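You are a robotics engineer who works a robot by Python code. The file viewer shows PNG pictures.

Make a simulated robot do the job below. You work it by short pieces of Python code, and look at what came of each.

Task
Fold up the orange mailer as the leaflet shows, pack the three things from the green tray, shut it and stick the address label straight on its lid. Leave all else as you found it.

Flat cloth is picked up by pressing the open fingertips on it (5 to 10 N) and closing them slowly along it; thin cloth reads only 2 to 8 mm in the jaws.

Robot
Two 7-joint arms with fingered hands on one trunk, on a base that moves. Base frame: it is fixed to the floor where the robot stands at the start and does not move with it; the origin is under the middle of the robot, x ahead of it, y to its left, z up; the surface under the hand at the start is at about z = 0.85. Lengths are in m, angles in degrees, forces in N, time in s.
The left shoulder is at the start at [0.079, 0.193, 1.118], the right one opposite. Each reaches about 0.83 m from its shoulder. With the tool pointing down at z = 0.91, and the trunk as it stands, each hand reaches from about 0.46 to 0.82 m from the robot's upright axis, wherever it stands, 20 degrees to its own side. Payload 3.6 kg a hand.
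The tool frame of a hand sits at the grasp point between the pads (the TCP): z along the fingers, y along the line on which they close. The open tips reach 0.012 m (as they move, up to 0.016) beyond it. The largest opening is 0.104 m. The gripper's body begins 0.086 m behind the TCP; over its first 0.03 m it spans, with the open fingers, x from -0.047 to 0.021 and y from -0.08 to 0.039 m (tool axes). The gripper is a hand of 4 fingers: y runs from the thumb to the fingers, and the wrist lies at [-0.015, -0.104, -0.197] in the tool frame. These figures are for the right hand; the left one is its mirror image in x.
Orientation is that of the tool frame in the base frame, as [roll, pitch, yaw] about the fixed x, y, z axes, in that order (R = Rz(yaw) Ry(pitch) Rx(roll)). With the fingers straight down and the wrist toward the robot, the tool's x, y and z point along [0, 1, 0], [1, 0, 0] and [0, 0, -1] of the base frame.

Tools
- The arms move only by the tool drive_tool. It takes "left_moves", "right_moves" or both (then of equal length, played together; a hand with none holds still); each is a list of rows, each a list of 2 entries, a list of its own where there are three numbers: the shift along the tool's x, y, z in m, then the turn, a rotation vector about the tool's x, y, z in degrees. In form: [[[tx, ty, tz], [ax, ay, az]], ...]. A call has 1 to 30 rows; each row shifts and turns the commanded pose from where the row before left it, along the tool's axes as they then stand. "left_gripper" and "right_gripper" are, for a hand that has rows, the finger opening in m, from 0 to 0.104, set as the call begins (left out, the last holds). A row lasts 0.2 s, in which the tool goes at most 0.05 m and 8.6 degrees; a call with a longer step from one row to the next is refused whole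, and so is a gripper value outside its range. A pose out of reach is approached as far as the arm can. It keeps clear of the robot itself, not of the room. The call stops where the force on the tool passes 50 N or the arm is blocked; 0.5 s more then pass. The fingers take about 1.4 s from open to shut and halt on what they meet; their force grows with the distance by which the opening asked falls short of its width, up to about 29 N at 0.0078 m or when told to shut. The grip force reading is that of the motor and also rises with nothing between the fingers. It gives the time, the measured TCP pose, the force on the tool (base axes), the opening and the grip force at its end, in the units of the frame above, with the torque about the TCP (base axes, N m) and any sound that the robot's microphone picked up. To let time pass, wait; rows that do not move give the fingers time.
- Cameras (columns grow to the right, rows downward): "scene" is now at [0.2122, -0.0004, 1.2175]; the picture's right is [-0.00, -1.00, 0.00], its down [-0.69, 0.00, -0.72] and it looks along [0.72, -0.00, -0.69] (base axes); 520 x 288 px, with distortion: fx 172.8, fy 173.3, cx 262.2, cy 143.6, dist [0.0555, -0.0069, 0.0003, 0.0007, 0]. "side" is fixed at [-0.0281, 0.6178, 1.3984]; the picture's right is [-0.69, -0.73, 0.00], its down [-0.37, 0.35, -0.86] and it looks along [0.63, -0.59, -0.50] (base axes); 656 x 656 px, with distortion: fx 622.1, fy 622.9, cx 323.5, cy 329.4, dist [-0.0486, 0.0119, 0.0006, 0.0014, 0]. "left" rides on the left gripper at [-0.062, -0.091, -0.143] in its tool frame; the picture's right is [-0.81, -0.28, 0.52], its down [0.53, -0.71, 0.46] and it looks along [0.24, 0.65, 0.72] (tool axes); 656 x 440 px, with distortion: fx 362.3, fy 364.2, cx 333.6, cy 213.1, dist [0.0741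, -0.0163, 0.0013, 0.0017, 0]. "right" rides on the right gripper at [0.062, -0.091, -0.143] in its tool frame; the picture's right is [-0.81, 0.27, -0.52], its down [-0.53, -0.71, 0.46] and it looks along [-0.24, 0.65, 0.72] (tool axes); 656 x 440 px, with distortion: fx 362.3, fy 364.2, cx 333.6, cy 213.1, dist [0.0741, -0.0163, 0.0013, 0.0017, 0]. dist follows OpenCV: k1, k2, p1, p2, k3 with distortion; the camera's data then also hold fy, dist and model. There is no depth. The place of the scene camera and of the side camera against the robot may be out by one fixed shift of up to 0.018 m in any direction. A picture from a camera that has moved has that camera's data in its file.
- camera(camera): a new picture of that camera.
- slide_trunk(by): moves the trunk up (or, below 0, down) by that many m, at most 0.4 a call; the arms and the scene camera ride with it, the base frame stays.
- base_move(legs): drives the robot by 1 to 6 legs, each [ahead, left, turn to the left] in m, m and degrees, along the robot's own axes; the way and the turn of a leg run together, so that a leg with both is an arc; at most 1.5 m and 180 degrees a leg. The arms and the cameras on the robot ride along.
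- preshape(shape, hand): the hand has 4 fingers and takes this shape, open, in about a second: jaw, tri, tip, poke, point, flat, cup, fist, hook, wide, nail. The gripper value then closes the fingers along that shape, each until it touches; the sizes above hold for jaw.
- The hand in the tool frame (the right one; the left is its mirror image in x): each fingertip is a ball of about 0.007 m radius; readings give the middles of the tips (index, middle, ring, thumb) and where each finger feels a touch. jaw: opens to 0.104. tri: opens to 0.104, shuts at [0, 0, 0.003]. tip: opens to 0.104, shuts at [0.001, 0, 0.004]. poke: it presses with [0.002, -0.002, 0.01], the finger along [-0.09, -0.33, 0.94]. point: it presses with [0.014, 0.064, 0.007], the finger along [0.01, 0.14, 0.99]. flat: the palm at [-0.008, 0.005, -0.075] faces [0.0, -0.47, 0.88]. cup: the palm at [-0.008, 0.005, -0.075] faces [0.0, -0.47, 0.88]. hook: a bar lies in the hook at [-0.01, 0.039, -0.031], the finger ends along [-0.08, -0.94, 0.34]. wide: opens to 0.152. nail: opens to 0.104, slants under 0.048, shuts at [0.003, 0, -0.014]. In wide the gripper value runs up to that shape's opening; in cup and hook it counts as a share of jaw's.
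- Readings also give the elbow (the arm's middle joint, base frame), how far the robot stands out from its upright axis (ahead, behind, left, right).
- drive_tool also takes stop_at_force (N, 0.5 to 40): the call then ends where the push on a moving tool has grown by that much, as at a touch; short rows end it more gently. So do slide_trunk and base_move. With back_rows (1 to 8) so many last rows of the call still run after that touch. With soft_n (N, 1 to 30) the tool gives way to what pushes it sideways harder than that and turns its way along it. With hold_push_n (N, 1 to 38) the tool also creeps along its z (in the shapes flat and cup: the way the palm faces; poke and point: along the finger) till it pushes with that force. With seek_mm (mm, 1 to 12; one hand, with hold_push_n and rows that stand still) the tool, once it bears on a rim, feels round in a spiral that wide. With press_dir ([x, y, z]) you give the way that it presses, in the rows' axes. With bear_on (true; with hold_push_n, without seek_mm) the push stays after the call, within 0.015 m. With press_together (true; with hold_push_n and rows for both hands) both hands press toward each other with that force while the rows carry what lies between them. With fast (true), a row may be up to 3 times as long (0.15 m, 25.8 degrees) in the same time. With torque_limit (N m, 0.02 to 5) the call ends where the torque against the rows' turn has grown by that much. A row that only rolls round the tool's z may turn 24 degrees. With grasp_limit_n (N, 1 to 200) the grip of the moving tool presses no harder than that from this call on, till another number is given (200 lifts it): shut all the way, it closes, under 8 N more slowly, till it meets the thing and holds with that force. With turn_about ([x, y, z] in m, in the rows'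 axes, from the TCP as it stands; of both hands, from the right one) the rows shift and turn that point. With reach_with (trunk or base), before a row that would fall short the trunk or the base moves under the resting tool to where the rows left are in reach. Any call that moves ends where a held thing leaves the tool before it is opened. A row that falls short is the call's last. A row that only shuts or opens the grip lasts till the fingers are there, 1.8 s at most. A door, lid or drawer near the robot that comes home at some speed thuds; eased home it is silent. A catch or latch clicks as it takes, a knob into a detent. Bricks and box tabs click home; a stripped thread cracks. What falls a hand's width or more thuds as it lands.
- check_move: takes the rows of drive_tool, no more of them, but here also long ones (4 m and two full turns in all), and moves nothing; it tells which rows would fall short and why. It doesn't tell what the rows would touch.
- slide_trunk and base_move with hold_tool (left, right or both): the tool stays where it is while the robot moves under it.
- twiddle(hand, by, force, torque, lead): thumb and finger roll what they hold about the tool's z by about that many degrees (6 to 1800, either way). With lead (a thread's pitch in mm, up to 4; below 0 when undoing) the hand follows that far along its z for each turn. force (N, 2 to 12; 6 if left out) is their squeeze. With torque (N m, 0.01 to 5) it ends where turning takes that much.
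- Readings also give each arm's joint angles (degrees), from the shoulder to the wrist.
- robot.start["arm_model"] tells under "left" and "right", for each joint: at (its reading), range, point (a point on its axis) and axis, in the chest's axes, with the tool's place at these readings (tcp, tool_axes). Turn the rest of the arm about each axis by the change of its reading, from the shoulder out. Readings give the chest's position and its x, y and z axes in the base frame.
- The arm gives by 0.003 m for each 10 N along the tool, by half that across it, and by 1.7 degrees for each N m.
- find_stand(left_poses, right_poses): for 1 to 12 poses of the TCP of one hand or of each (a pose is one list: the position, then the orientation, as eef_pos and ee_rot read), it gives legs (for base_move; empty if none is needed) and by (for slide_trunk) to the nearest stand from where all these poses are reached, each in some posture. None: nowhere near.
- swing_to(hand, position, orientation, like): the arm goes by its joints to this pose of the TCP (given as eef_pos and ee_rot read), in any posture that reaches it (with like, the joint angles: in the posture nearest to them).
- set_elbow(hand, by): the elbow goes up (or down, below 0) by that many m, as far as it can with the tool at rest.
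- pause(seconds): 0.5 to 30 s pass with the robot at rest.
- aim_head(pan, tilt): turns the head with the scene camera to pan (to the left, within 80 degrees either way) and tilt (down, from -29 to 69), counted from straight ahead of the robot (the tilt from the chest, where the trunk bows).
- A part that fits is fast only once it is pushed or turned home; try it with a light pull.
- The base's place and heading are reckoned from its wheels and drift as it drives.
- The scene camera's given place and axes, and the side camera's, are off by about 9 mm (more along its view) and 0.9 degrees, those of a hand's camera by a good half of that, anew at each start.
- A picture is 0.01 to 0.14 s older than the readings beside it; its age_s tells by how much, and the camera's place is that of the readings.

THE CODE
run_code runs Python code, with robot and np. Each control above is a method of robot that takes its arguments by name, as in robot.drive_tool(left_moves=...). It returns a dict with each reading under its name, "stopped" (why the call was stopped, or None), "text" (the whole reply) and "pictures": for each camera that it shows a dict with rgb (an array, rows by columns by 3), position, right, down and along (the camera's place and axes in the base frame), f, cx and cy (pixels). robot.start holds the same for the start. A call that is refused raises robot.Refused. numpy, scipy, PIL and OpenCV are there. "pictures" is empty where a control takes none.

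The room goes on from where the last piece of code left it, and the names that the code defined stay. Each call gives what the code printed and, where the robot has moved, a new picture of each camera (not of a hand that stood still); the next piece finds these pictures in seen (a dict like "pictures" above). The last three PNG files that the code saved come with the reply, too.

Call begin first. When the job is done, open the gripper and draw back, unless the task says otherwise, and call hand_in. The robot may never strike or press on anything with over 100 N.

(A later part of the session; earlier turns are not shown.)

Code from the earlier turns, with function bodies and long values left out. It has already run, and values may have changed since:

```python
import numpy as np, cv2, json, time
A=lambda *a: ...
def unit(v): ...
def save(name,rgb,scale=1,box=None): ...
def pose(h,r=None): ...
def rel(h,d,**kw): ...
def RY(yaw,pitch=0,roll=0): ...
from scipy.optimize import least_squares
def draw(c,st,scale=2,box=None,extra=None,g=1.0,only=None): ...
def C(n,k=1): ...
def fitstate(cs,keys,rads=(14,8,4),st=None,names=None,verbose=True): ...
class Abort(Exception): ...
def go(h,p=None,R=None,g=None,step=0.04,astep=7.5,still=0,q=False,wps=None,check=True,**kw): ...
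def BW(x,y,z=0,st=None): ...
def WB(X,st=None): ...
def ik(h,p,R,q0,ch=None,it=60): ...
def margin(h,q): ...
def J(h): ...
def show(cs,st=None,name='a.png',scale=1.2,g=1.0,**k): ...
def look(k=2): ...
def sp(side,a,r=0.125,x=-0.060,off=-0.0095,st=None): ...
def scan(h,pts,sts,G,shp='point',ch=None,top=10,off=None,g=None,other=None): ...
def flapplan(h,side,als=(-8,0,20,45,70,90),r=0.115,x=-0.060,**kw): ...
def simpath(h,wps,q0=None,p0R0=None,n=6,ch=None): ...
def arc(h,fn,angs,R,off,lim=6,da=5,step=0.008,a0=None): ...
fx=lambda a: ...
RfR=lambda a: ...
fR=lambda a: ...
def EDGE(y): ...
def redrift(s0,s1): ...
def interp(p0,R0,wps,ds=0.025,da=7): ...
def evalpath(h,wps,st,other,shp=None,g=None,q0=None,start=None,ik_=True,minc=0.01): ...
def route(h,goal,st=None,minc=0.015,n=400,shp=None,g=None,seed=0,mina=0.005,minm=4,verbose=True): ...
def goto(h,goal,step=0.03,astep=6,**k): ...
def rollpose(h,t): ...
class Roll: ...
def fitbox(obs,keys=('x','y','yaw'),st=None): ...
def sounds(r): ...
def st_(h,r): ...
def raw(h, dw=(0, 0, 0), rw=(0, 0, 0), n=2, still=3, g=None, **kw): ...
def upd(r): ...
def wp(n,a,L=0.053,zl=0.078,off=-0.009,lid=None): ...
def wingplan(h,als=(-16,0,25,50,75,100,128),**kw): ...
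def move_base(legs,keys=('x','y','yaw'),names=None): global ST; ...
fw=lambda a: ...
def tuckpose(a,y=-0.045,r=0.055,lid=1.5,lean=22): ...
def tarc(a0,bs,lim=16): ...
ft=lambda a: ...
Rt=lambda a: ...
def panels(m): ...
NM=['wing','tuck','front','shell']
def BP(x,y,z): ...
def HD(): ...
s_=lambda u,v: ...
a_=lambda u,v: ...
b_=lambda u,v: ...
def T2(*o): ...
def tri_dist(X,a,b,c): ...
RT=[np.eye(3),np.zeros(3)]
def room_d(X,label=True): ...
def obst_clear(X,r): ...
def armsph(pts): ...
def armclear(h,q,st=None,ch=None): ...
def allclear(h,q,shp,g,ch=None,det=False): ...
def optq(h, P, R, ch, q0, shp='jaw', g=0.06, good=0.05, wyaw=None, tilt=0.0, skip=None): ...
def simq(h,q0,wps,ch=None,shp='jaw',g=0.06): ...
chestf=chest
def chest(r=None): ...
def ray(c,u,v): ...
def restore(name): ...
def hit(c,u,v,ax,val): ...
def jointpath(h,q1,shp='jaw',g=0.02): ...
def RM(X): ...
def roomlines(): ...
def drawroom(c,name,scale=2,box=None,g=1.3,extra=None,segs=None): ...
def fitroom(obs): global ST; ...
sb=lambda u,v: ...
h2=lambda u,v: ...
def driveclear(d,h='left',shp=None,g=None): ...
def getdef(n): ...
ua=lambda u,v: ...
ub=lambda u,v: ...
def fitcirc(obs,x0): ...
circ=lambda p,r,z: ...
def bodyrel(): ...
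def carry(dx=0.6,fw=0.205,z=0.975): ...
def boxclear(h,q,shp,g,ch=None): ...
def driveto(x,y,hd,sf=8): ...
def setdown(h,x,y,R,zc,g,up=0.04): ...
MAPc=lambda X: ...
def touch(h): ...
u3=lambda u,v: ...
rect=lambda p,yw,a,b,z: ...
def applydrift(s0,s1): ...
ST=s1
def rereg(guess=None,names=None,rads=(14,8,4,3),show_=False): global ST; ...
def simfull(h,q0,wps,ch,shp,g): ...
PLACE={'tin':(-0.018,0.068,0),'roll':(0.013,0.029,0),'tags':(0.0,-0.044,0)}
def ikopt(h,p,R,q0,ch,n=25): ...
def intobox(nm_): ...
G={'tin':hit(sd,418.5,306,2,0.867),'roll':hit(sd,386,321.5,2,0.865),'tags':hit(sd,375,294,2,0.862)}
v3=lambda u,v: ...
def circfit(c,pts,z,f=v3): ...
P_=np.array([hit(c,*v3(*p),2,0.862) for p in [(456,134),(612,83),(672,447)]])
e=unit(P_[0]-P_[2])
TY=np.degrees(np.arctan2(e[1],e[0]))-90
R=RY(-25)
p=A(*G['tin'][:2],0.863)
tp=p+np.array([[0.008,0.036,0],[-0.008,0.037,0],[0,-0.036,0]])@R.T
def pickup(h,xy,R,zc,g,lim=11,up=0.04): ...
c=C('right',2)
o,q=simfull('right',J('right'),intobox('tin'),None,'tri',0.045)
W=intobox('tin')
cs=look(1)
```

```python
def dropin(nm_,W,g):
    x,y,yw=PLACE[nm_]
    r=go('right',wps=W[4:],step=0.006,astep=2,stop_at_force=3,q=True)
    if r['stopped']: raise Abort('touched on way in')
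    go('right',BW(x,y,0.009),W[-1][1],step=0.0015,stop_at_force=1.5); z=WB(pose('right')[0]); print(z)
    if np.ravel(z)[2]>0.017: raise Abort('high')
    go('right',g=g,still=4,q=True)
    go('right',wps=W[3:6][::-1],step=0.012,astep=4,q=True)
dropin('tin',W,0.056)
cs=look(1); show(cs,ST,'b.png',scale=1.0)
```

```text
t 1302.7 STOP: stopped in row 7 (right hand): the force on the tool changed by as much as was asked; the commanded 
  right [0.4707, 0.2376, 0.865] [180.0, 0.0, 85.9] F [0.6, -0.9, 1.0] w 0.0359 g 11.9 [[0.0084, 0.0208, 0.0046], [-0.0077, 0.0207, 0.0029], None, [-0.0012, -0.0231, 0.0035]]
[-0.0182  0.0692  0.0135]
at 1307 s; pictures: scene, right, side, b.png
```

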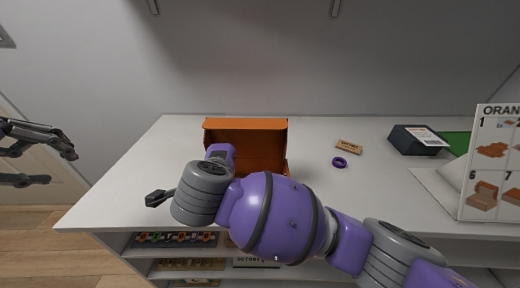

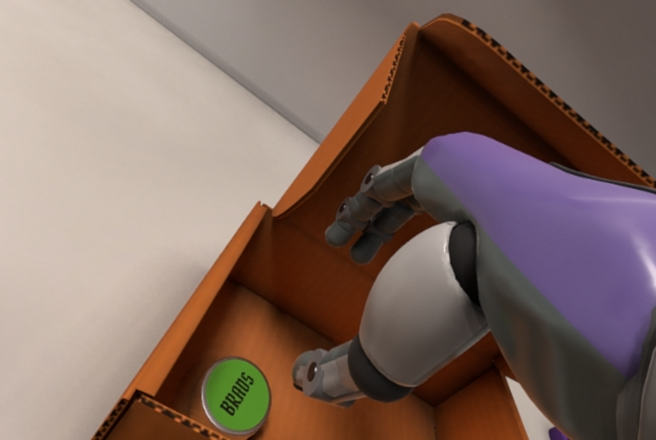

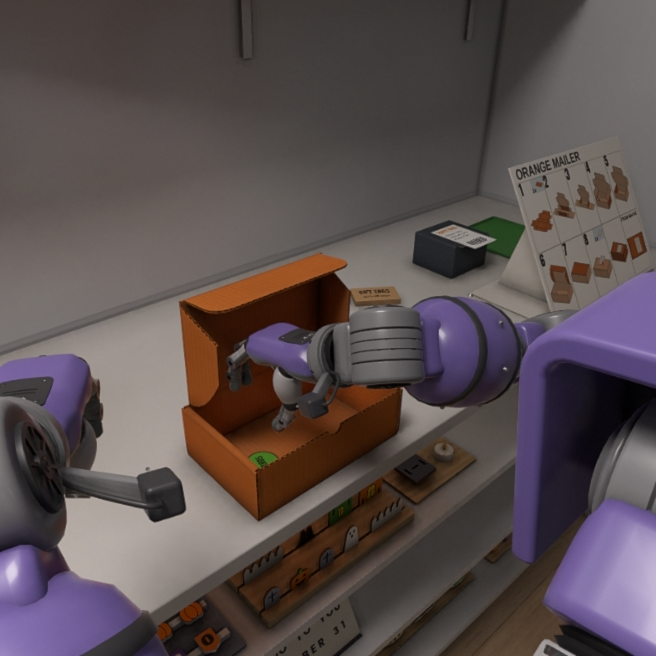

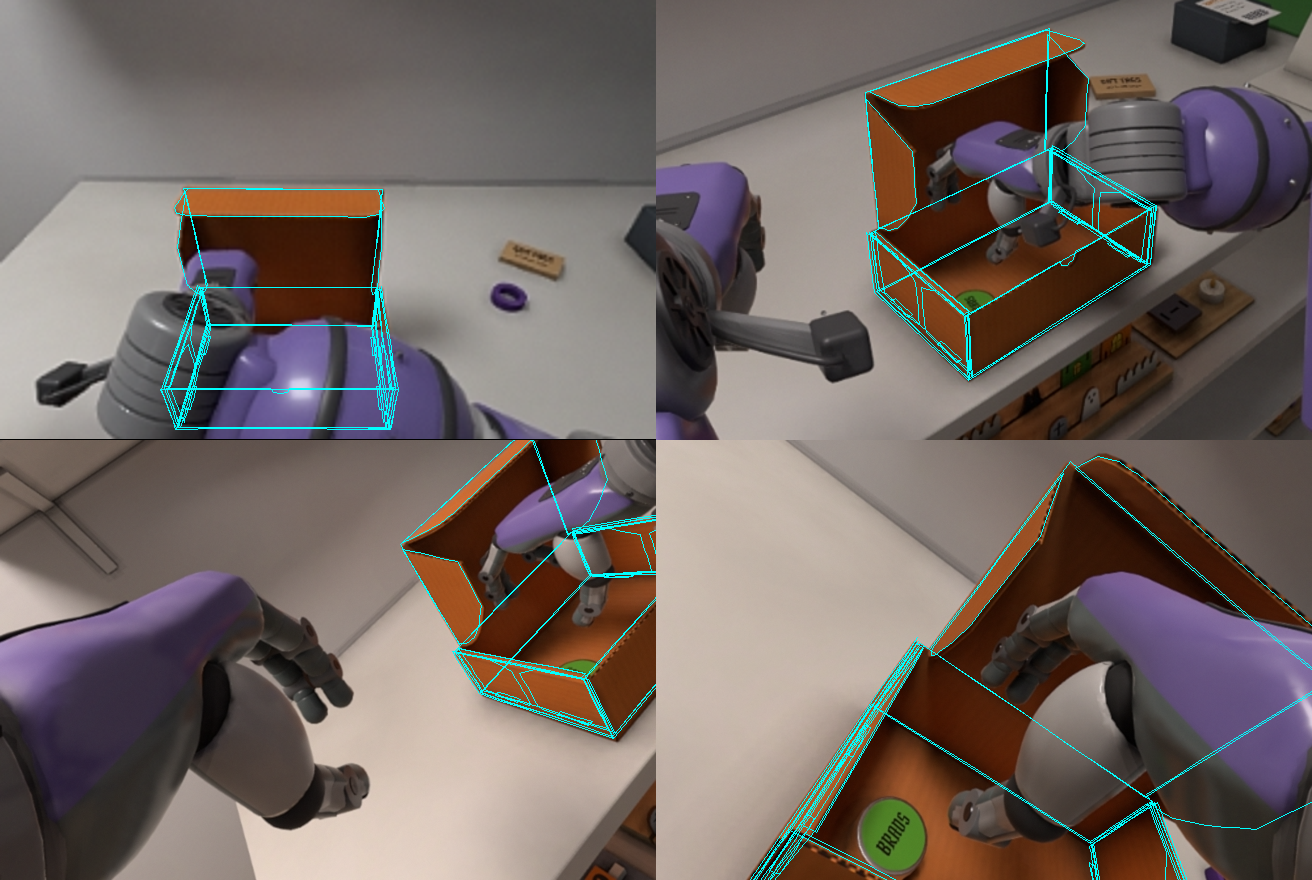

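```python
PLACE['roll']=(0.013,0.0275,0); PLACE['tags']=(-0.002,-0.046,0)
p=A(*G['roll'][:2],0.905); w=W[:3][::-1]+[(p,RY(-8))]; print(simfull('right',J('right'),w,None,'tri',0.06))
go('right',wps=w,step=0.025,astep=5,still=1,q=True)
pickup('right',G['roll'],RY(-8),0.862,0.064)
W=intobox('roll'); o,q=simfull('right',J('right'),W,None,'tri',0.045); print(o,q.round())
go('right',wps=W[:4],step=0.02,astep=5,still=1)
cs=look(1); show(cs,ST,'b.png',scale=1.0)
```

```text
([(19, 322, 17, 'shellF/thtip'), (5, 251, 21, 'shellF/thtip'), (7, 246, 57, 'shellR/thtip'), (25, 162, 113, 'wingR/cam')], array([ 89.7413,  41.0834, -63.1043,  70.0257,  49.8358, -59.7401,  32.9217]))
[(56, 161, 116, 'wingR/cam'), (58, 157, 116, 'wingR/cam')]
t 1316.1 STOP: stopped in row 8 (right hand): the force on the tool changed by as much as was asked; the commanded 
  right [0.5887, -0.165, 0.862] [-179.9, 0.2, 82.0] F [-0.2, -0.2, 0.7] w 0.0639 g 0.1 [None, [-0.0128, 0.0391, 0.0123], None, None]
  right [0.5888, -0.1652, 0.8619] [-179.8, 0.2, 82.0] F [-0.4, 0.8, 0.7] w 0.0394 g 11.3 [[0.0068, 0.0224, 0.0049], [-0.0083, 0.0205, 0.0041], None, [-0.0009, -0.0247, 0.0029]]
  right [0.5899, -0.1659, 0.901] [-179.9, 0.2, 82.1] F [-0.8, 0.6, -0.9] w 0.0394 g 10.8 [[0.0059, 0.0221, 0.0034], [-0.0078, 0.0198, 0.0034], None, [-0.0011, -0.0241, 0.0029]]
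[(21, 168, 112, 'wingR/cam'), (5, 259, 49, 'shellR/thtip'), (6, 250, 24, 'shellF/thtip'), (20, 297, 23, 'shellF/thtip'), (20, 312, 32, 'front/thtip'), (22, 325, 16, 'lid/mid'), (26, 332, 15, 'back/mid')] [ 76.   4. -62.  84.  14. -88.  60.]
  right [0.4731, 0.195, 0.9621] [158.1, 0.0, 89.0] F [1.0, 0.0, -0.9] w 0.0381 g 11.2 [[0.007, 0.0212, 0.0036], [-0.0079, 0.0202, 0.0038], None, [-0.0011, -0.0233, 0.0039]]
at 1326 s; pictures: scene, right, side, b.png
```

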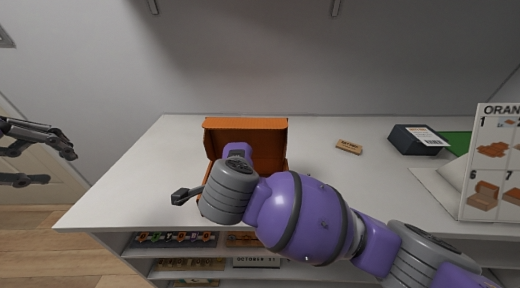

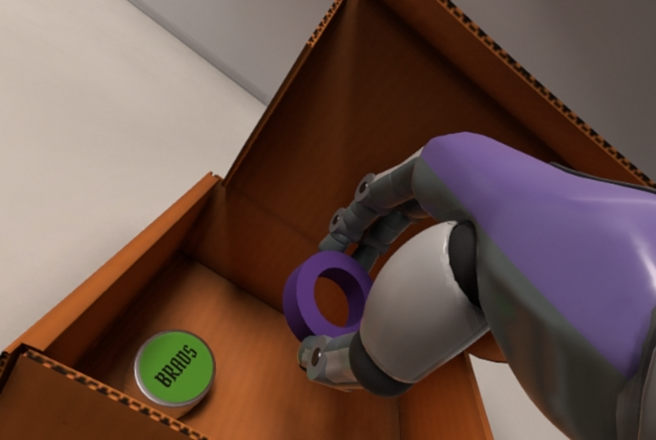

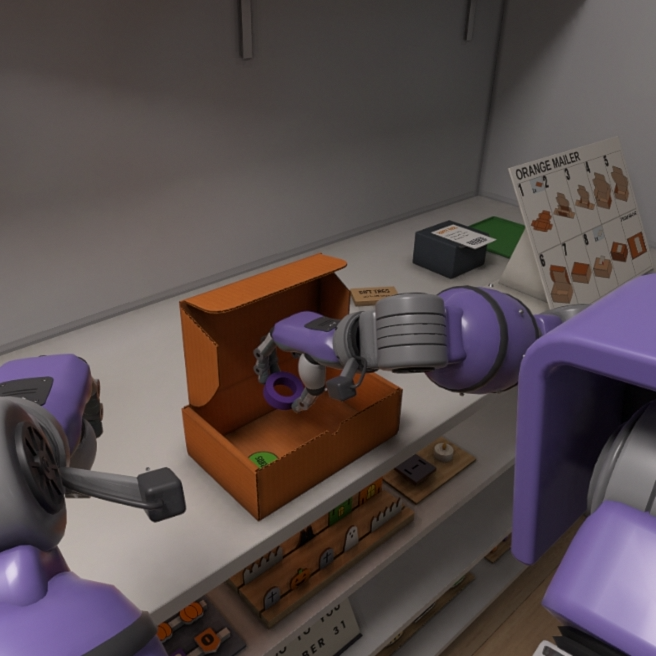

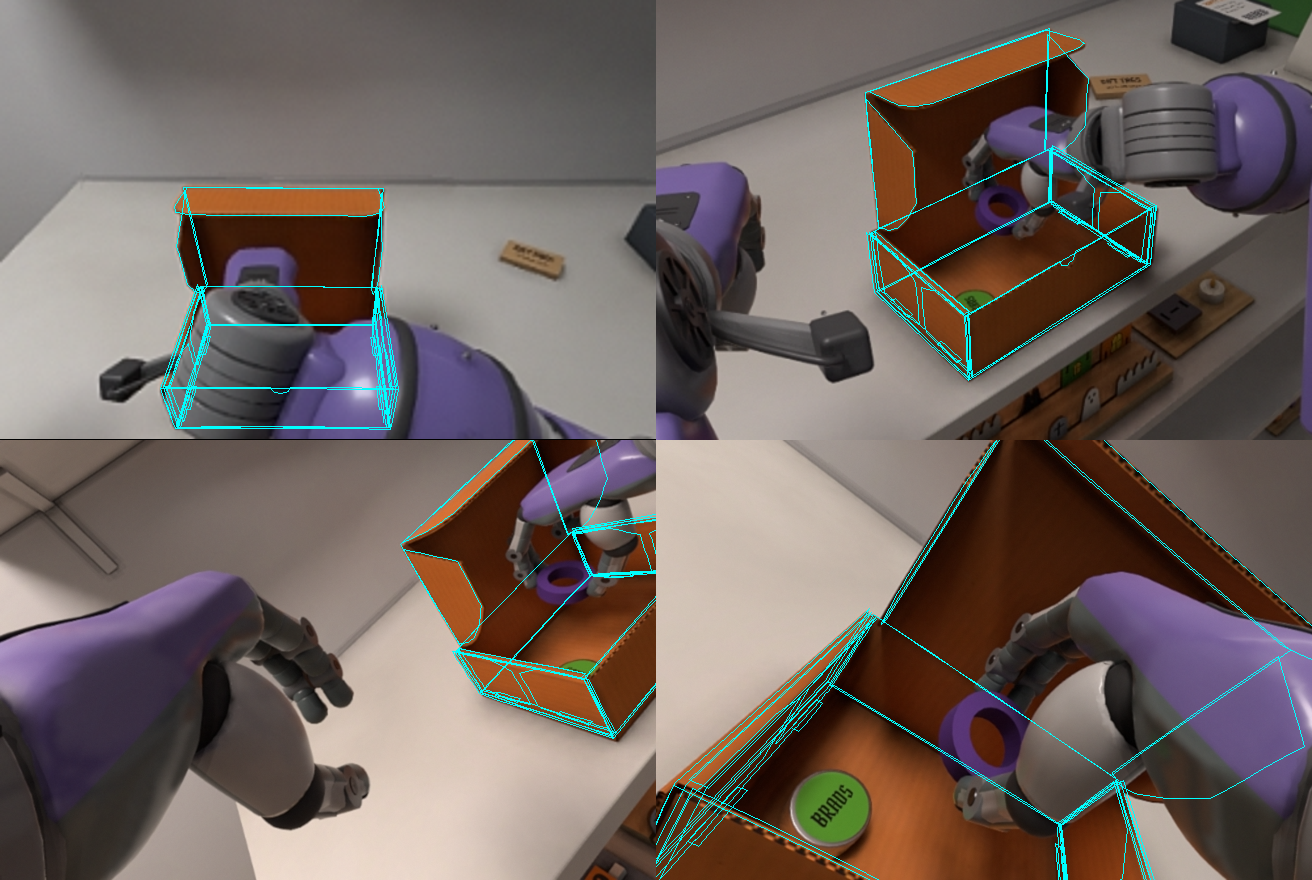

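```python
dropin('roll',W,0.056)
c=C('right',2); save('a.png',np.clip(c['rgb']*1.4,0,255).astype(np.uint8),2)
w=W[:3][::-1]+[(A(0.56,-0.17,0.94),RY(-15,12))]; print(simfull('right',J('right'),w,None,'tri',0.06))
go('right',wps=w,step=0.025,astep=5,still=1,q=True)
p=A(*G['tags'][:2],0.863)
for bx,by in ((0.0,0.12),(0.01,0.14),(0.02,0.1)):
    ch0=chestf(bx,by,-4,1.207); q,e=ik('right',p,RY(TY),J('right'),ch=ch0,it=200); print(bx,by,e,q.round(),margin('right',q))
```

```text
t 1331.7 STOP: stopped in row 6 (right hand): the force on the tool changed by as much as was asked; the commanded 
  right [0.4981, 0.1933, 0.8654] [179.8, 0.1, 86.0] F [1.0, -0.2, 0.5] w 0.0383 g 11.4 [[0.0055, 0.0215, 0.0034], [-0.0075, 0.0196, 0.004], None, [-0.0006, -0.0238, 0.0031]]
[0.0121 0.0269 0.0139]
([(20, 293, 17, 'shellF/thtip'), (5, 250, 21, 'shellF/thtip'), (7, 246, 57, 'shellR/thtip'), (24, 189, 113, 'wingR/cam')], array([ 82.7776,  50.5507, -58.7473,  93.0743,  32.0061, -63.299 ,  54.4102]))
0.0 0.12 4.306994421954499e-05 [ 89.  28. -59.  50.  30. -66.  58.] 48.04855401553599
0.01 0.14 1.661197601123224e-05 [ 87.  32. -58.  53.  32. -66.  57.] 49.30004905800244
0.02 0.1 9.879437693266969e-05 [ 85.  32. -59.  61.  29. -71.  63.] 43.59663758601802
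at 1341 s; pictures: scene, right, side, a.png
```

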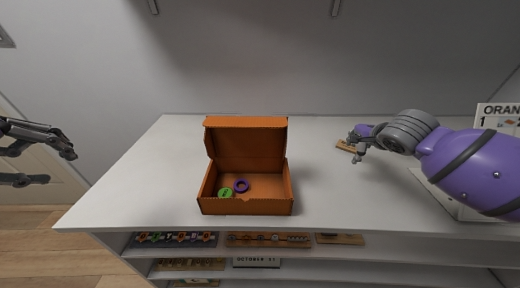

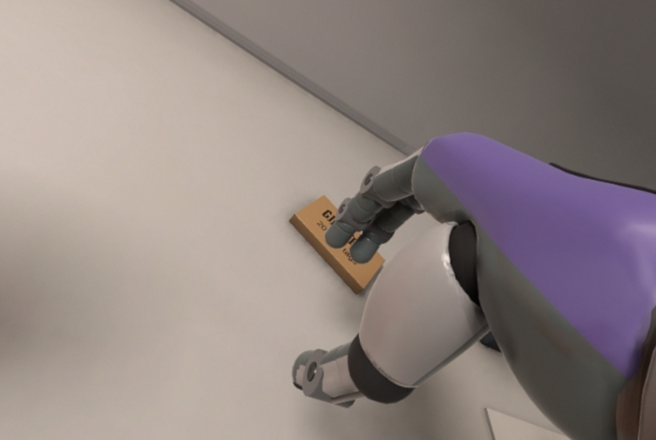

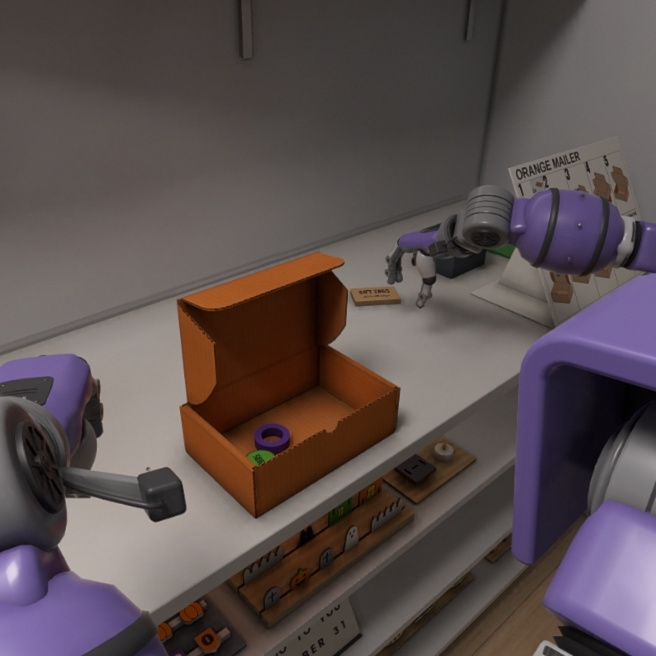

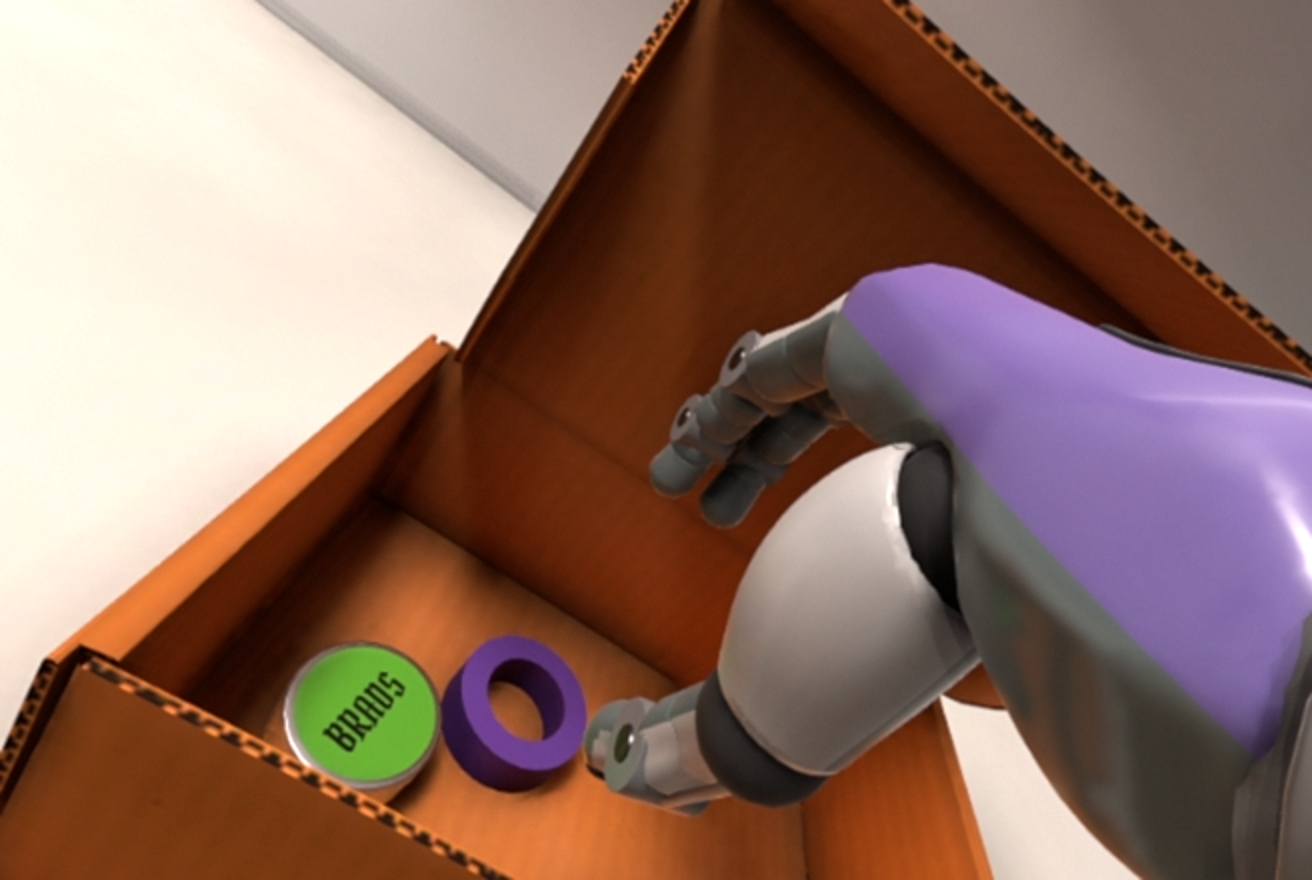

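```python
cs=look(1); ST=fitstate(cs,['x','y','yaw'],names=NM,rads=(8,4,3))
GM=MAPc(G['tags']); TYM=TY-np.degrees(np.arctan2(RT[0][1,0],RT[0][0,0]))
go('right',A(0.50,-0.13,0.95),RY(-10,15),q=True)
driveto(-0.005,0.125,-4); cs=rereg()
G['tags']=RM(GM); TY=TYM+np.degrees(np.arctan2(RT[0][1,0],RT[0][0,0]))
p=A(*G['tags'][:2],0.90); w=[(p,RY(TY))]; print(simfull('right',J('right'),w,None,'tri',0.076))
go('right',wps=w,g=0.076,step=0.025,still=2)
c=C('right',3); draw(c,None,3,(100,100,520,440),extra=rect(G['tags'],TY,0.055,0.09,0.862),g=1.4).save('a.png')
```

```text
fit {'x': 0.4901, 'y': 0.1665, 'yaw': -4.0} med 0.47 n 123
base [-0.0065, 0.1244, -4.1] None None {}
fit {'x': 0.49, 'y': 0.1663, 'yaw': -4.1} med 0.27 n 44
fit {'x': 0.4908, 'y': 0.1667, 'yaw': -4.3} med 0.46 n 70
drift 0.0008 0.0004 -0.16
([(36, 123, 116, 'tuck/cam')], array([ 92.0387,  30.1599, -58.7493,  53.3189,  32.345 , -70.2449,  57.0301]))
  right [0.6737, -0.2417, 0.9011] [180.0, 0.0, 50.7] F [-0.6, 0.1, -0.5] w 0.0751 g 0.1
at 1346 s; pictures: scene, right, left, side, a.png
```

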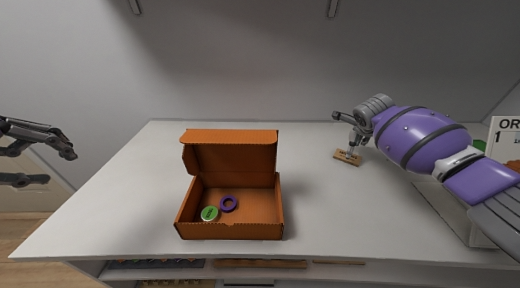

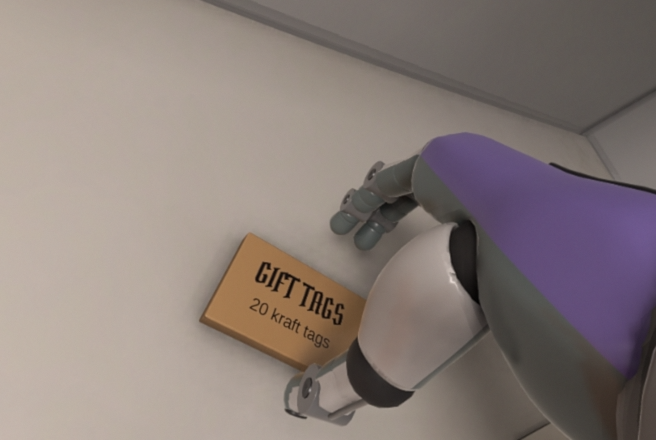

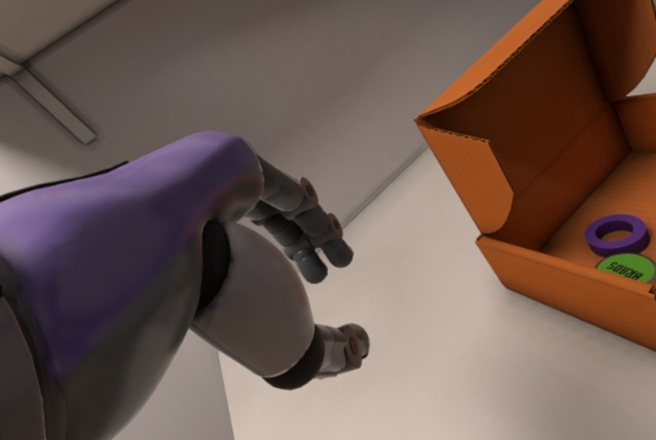

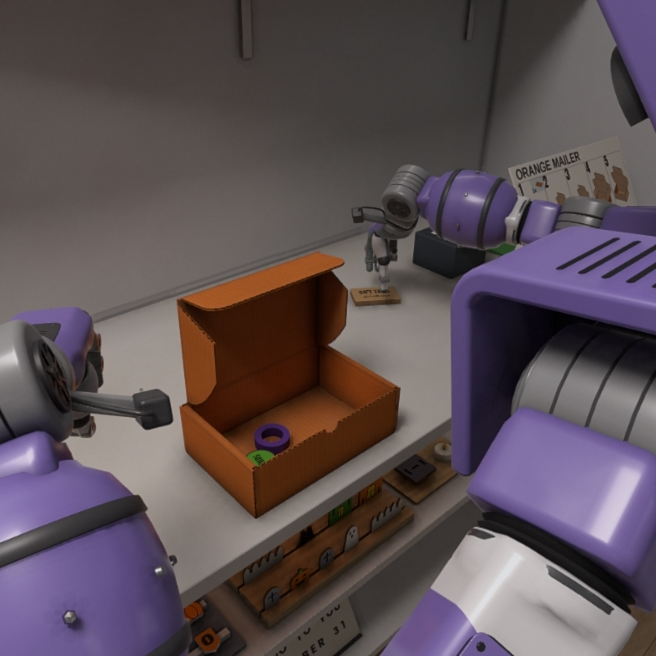

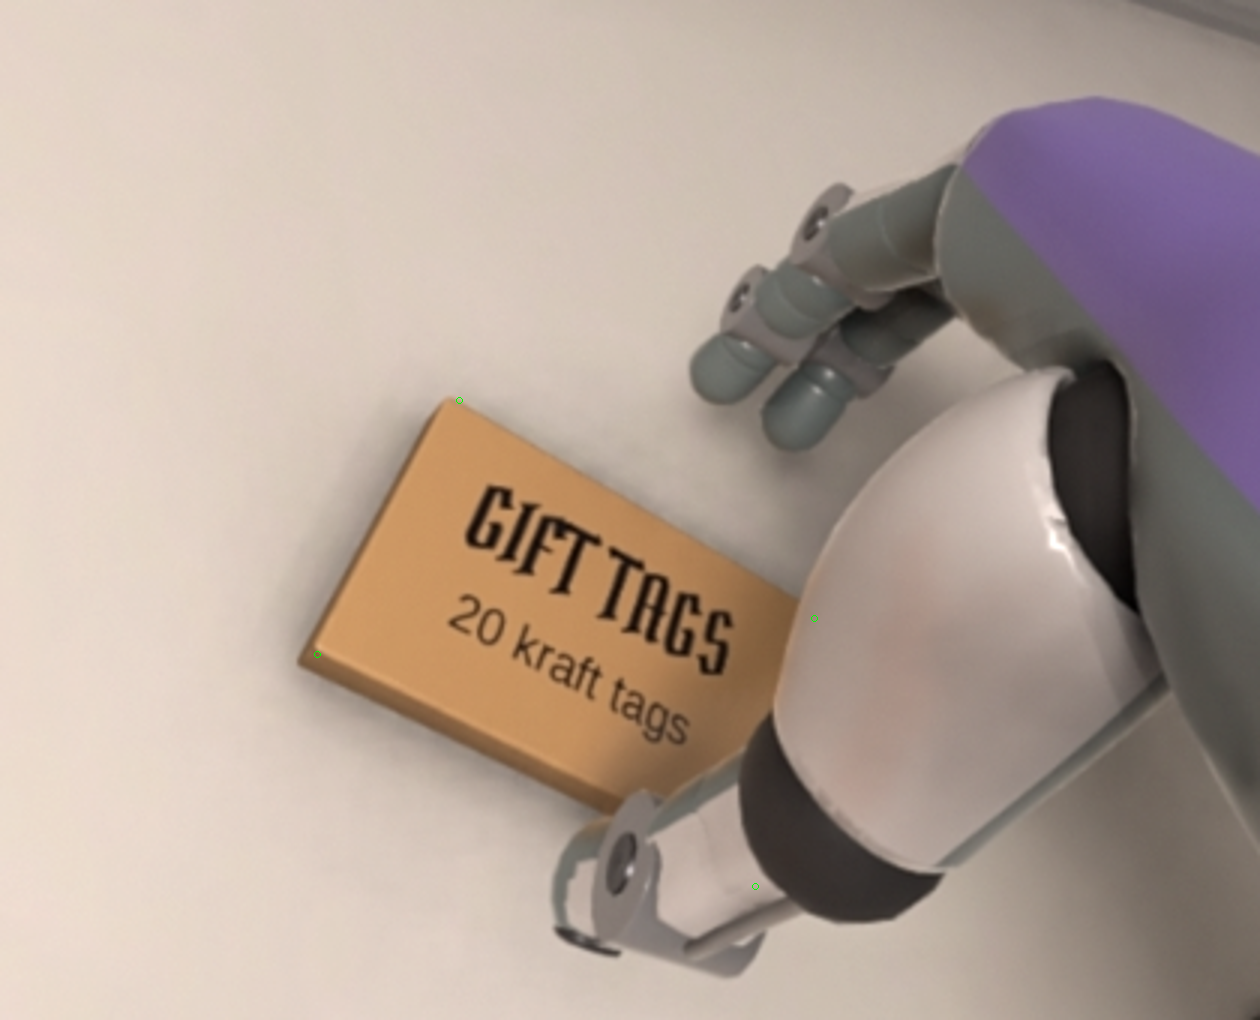

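```python
pickup('right',G['tags']+A(0.0012,0.0014,0),RY(TY),0.862,0.076)
go('right',A(0.56,-0.14,0.95),RY(-5,15),step=0.025,q=True)
driveto(-0.075,0.19,-4); cs=rereg()
W=intobox('tags'); o,q=simfull('right',J('right'),W,None,'tri',0.055); print(o,q.round(),touch('right'))
show(cs,ST,'b.png',scale=1.0)
```

```text
[(46, 127, 164, 'wingR/cam'), (46, 127, 163, 'lid/cam')]
t 1349.5 STOP: stopped in row 8 (right hand): the force on the tool changed by as much as was asked; the commanded 
  right [0.6773, -0.2394, 0.8628] [179.9, 0.0, 50.7] F [-0.7, -0.6, -0.2] w 0.0751 g 0.0 [None, [-0.0134, 0.0449, 0.0121], None, None]
  right [0.6774, -0.2394, 0.863] [179.9, 0.0, 50.7] F [0.6, -0.3, 1.0] w 0.0478 g 10.8 [[0.0072, 0.025, 0.0039], [-0.009, 0.0255, 0.0046], None, [-0.0003, -0.0289, 0.003]]
  right [0.6782, -0.2393, 0.9018] [179.9, 0.0, 50.8] F [-1.0, 0.0, 0.5] w 0.0474 g 11.4 [[0.0079, 0.0251, 0.0043], [-0.0088, 0.0262, 0.004], None, [0.0002, -0.029, 0.003]]
base [-0.0707, 0.1887, -4.2] None None {}
fit {'x': 0.4908, 'y': 0.1668, 'yaw': -4.2} med 0.32 n 46
fit {'x': 0.4911, 'y': 0.1662, 'yaw': -3.9} med 0.26 n 81
drift 0.0003 -0.0006 0.4
[(26, 245, 117, 'shellR/itip'), (8, 259, 48, 'shellR/thtip'), (8, 277, 22, 'shellF/thtip'), (17, 279, 19, 'shellF/thtip'), (25, 286, 12, 'wingR/palm'), (26, 294, 11, 'wingR/palm'), (28, 298, 12, 'wingR/palm')] [ 73.  20. -58.  97.  20. -86.  57.] [[0.0079, 0.0254, 0.0043], [-0.0092, 0.0263, 0.0046], None, [0.0002, -0.0288, 0.0034]]
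at 1358 s; pictures: scene, right, left, side, b.png
```

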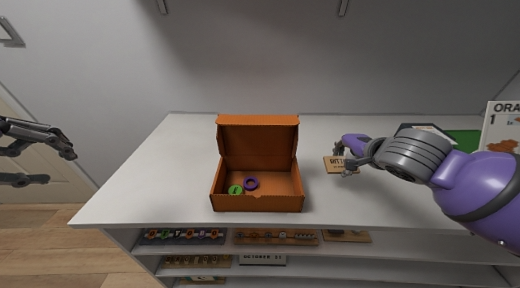

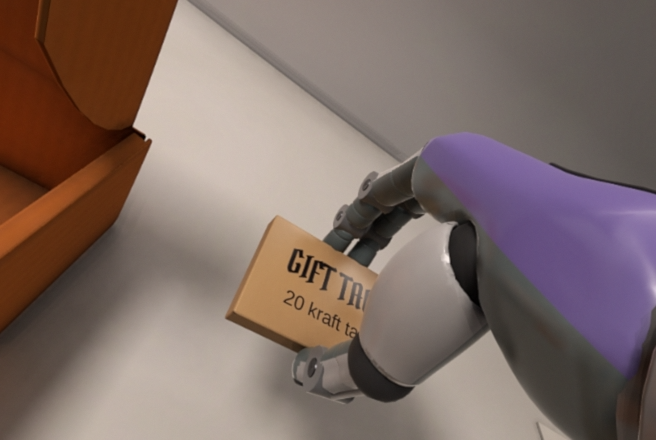

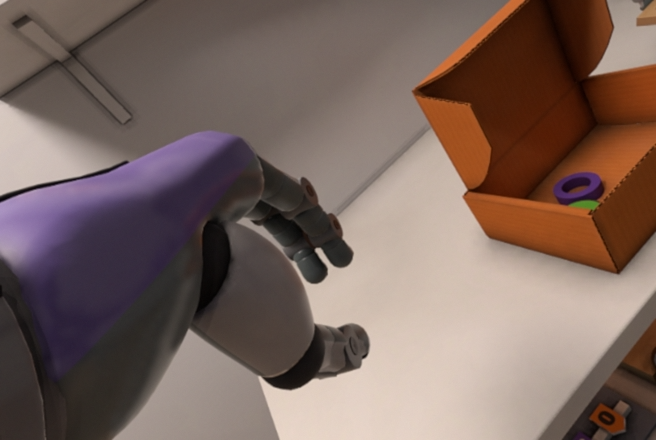

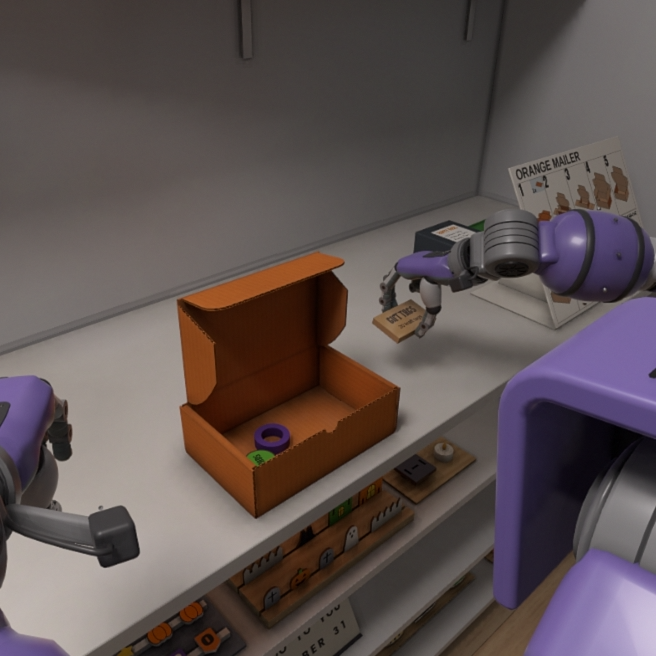

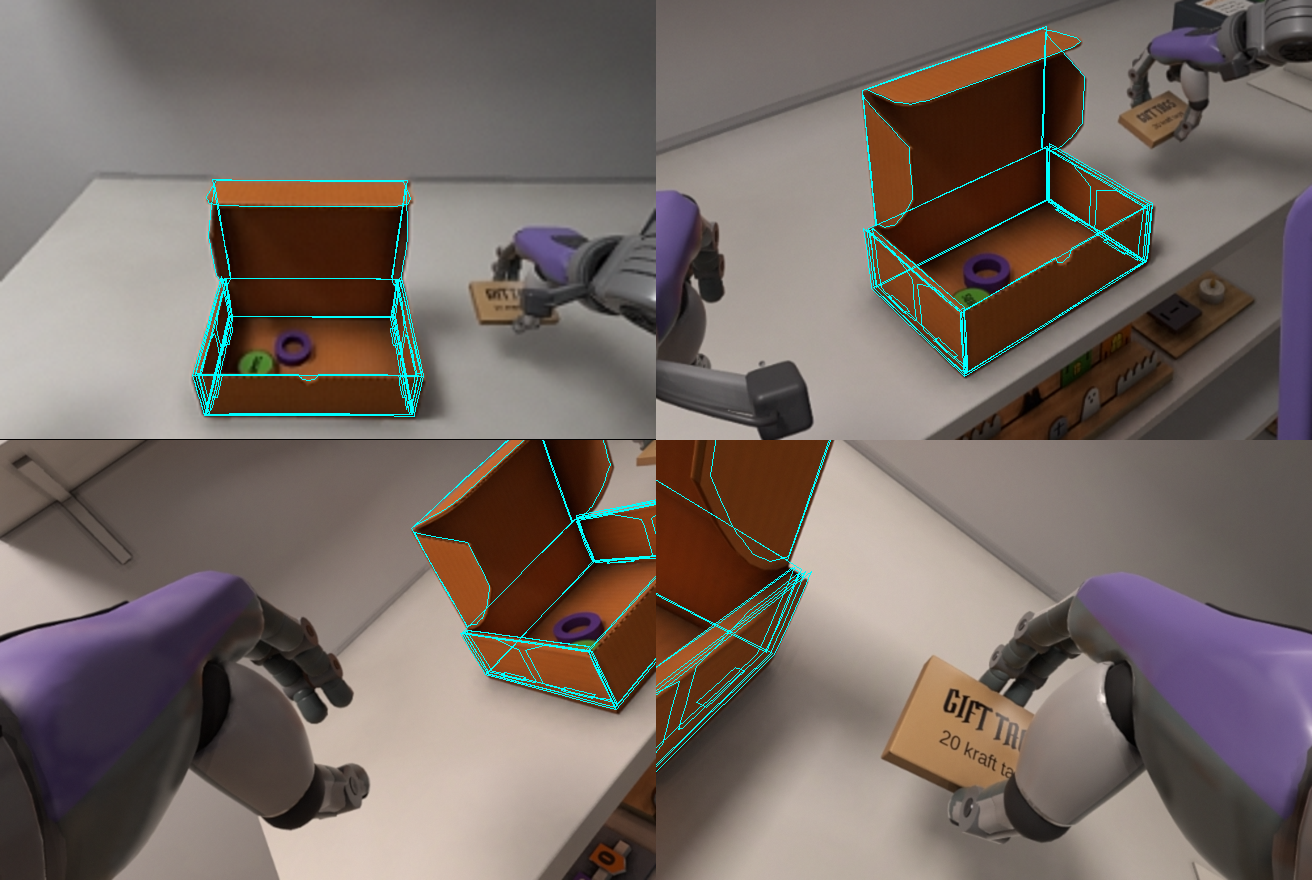

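```python
go('right',wps=W[:4],step=0.02,astep=5,still=1)
c=C('right',3); p,R=pose('right')
own=np.array([p+R@A(i*0.045,j*0.0275,0.0) for i in(-1,1) for j in(-1,1)])
land=np.array([BW(PLACE['tags'][0]+i*0.0275,PLACE['tags'][1]+j*0.045,0.0135) for i in(-1,1) for j in(-1,1)])
draw(c,ST,2,extra=np.vstack([own,land,circ(BW(0.008,0.027,0),0.024,0.868)]),g=1.4,only=['floor']).save('a.png')
```

```text
right [0.4731, 0.12, 0.9623] [157.9, -0.2, 89.2] F [0.4, -0.3, -0.3] w 0.0474 g 10.7 [[0.0078, 0.0251, 0.0034], [-0.0093, 0.0261, 0.0035], None, [0.0, -0.0284, 0.0041]]
at 1362 s; pictures: scene, right, side, a.png
```

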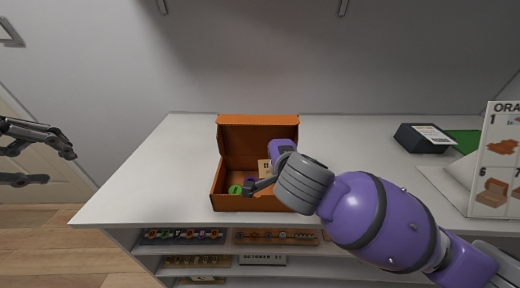

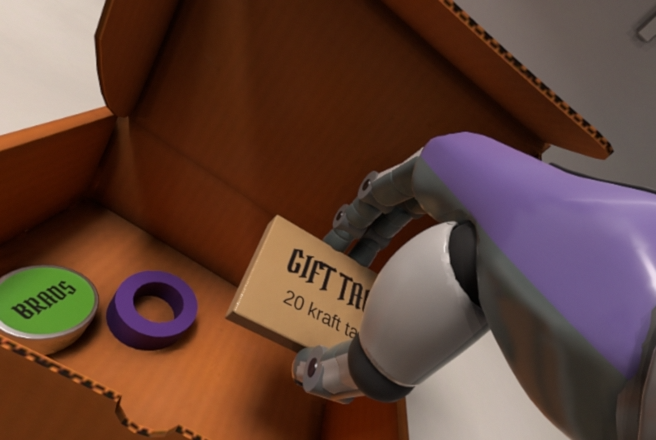

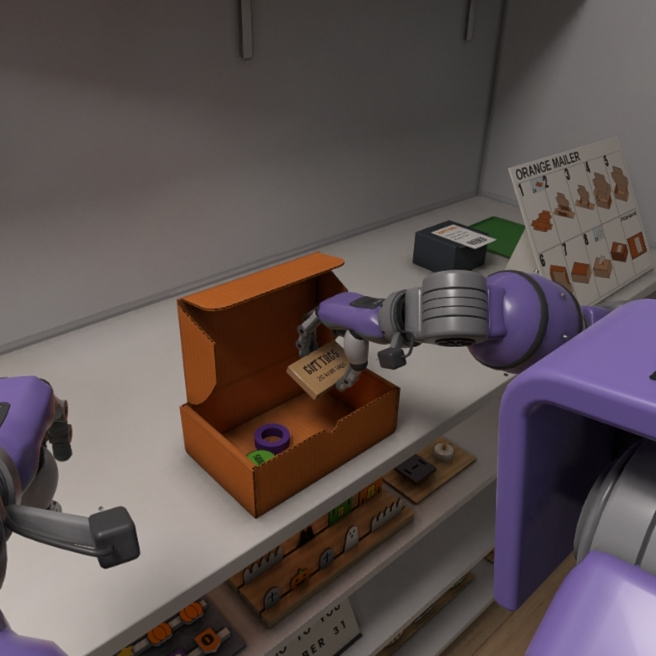

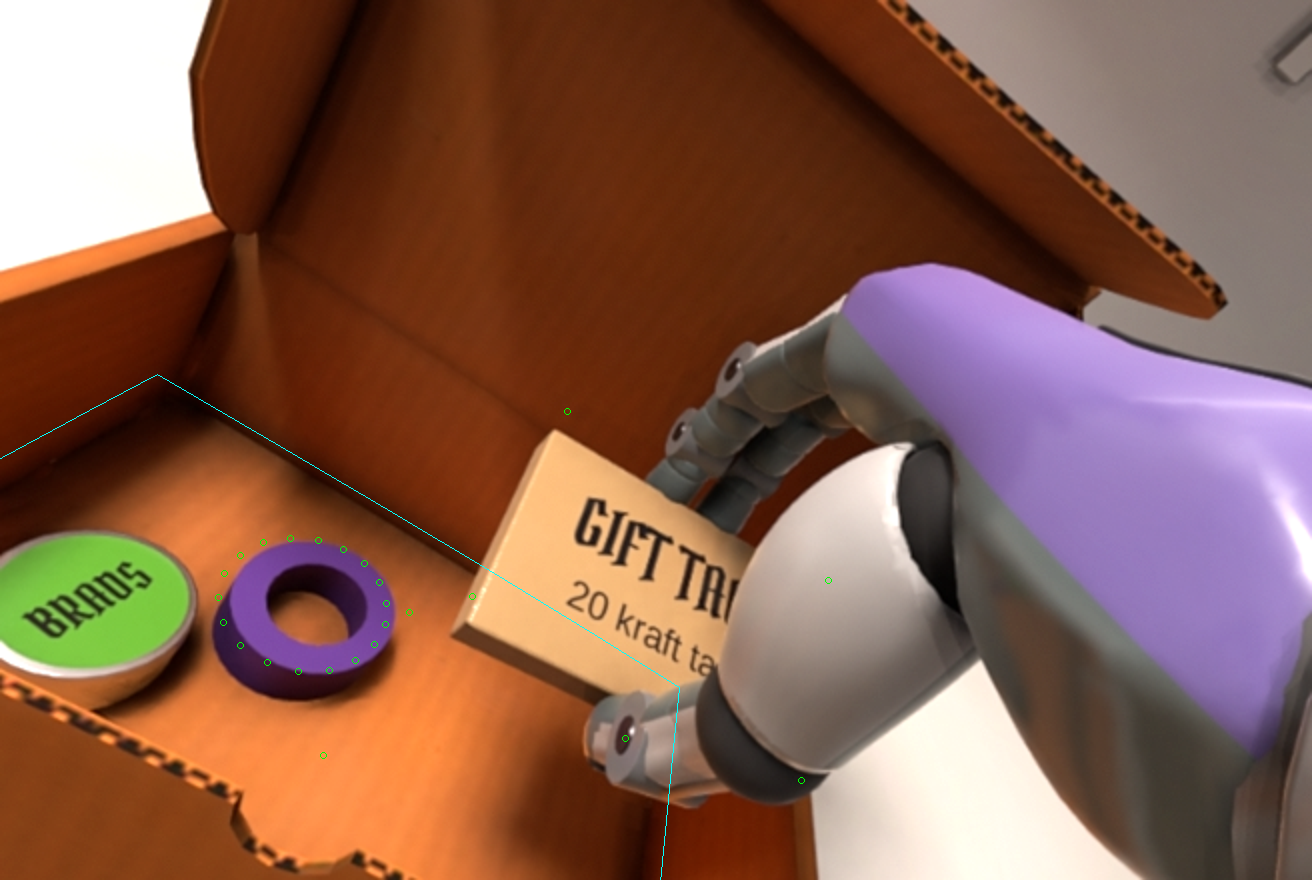

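```python
PLACE['tags']=(-0.006,-0.048,0); W=intobox('tags'); W[-1]=(W[-1][0]+A(0,0,0.004),W[-1][1])
print(simfull('right',J('right'),W[4:],None,'tri',0.066)[0])
x,y,yw=PLACE['tags']
r=go('right',wps=W[4:],step=0.006,astep=2,stop_at_force=3,q=True); print(r['stopped'])
go('right',BW(x,y,0.009),W[-1][1],step=0.0015,stop_at_force=1.5); print(WB(pose('right')[0]))
c=C('right',2); save('a.png',np.clip(c['rgb']*1.4,0,255).astype(np.uint8),2)
```

```text
[(25, 287, 10, 'wingR/palm'), (26, 294, 9, 'wingR/palm'), (27, 298, 11, 'wingR/palm')]
None
t 1368.2 STOP: stopped in row 10 (right hand): the force on the tool changed by as much as was asked; the commanded
  right [0.4817, 0.1193, 0.8658] [-180.0, -0.1, 86.2] F [-0.2, 1.1, 0.2] w 0.0473 g 10.5 [[0.0091, 0.0248, 0.0034], [-0.0092, 0.0255, 0.004], None, [0.0006, -0.0294, 0.0026]]
[-0.0062 -0.0474  0.0143]
at 1368 s; pictures: scene, right, side, a.png
```

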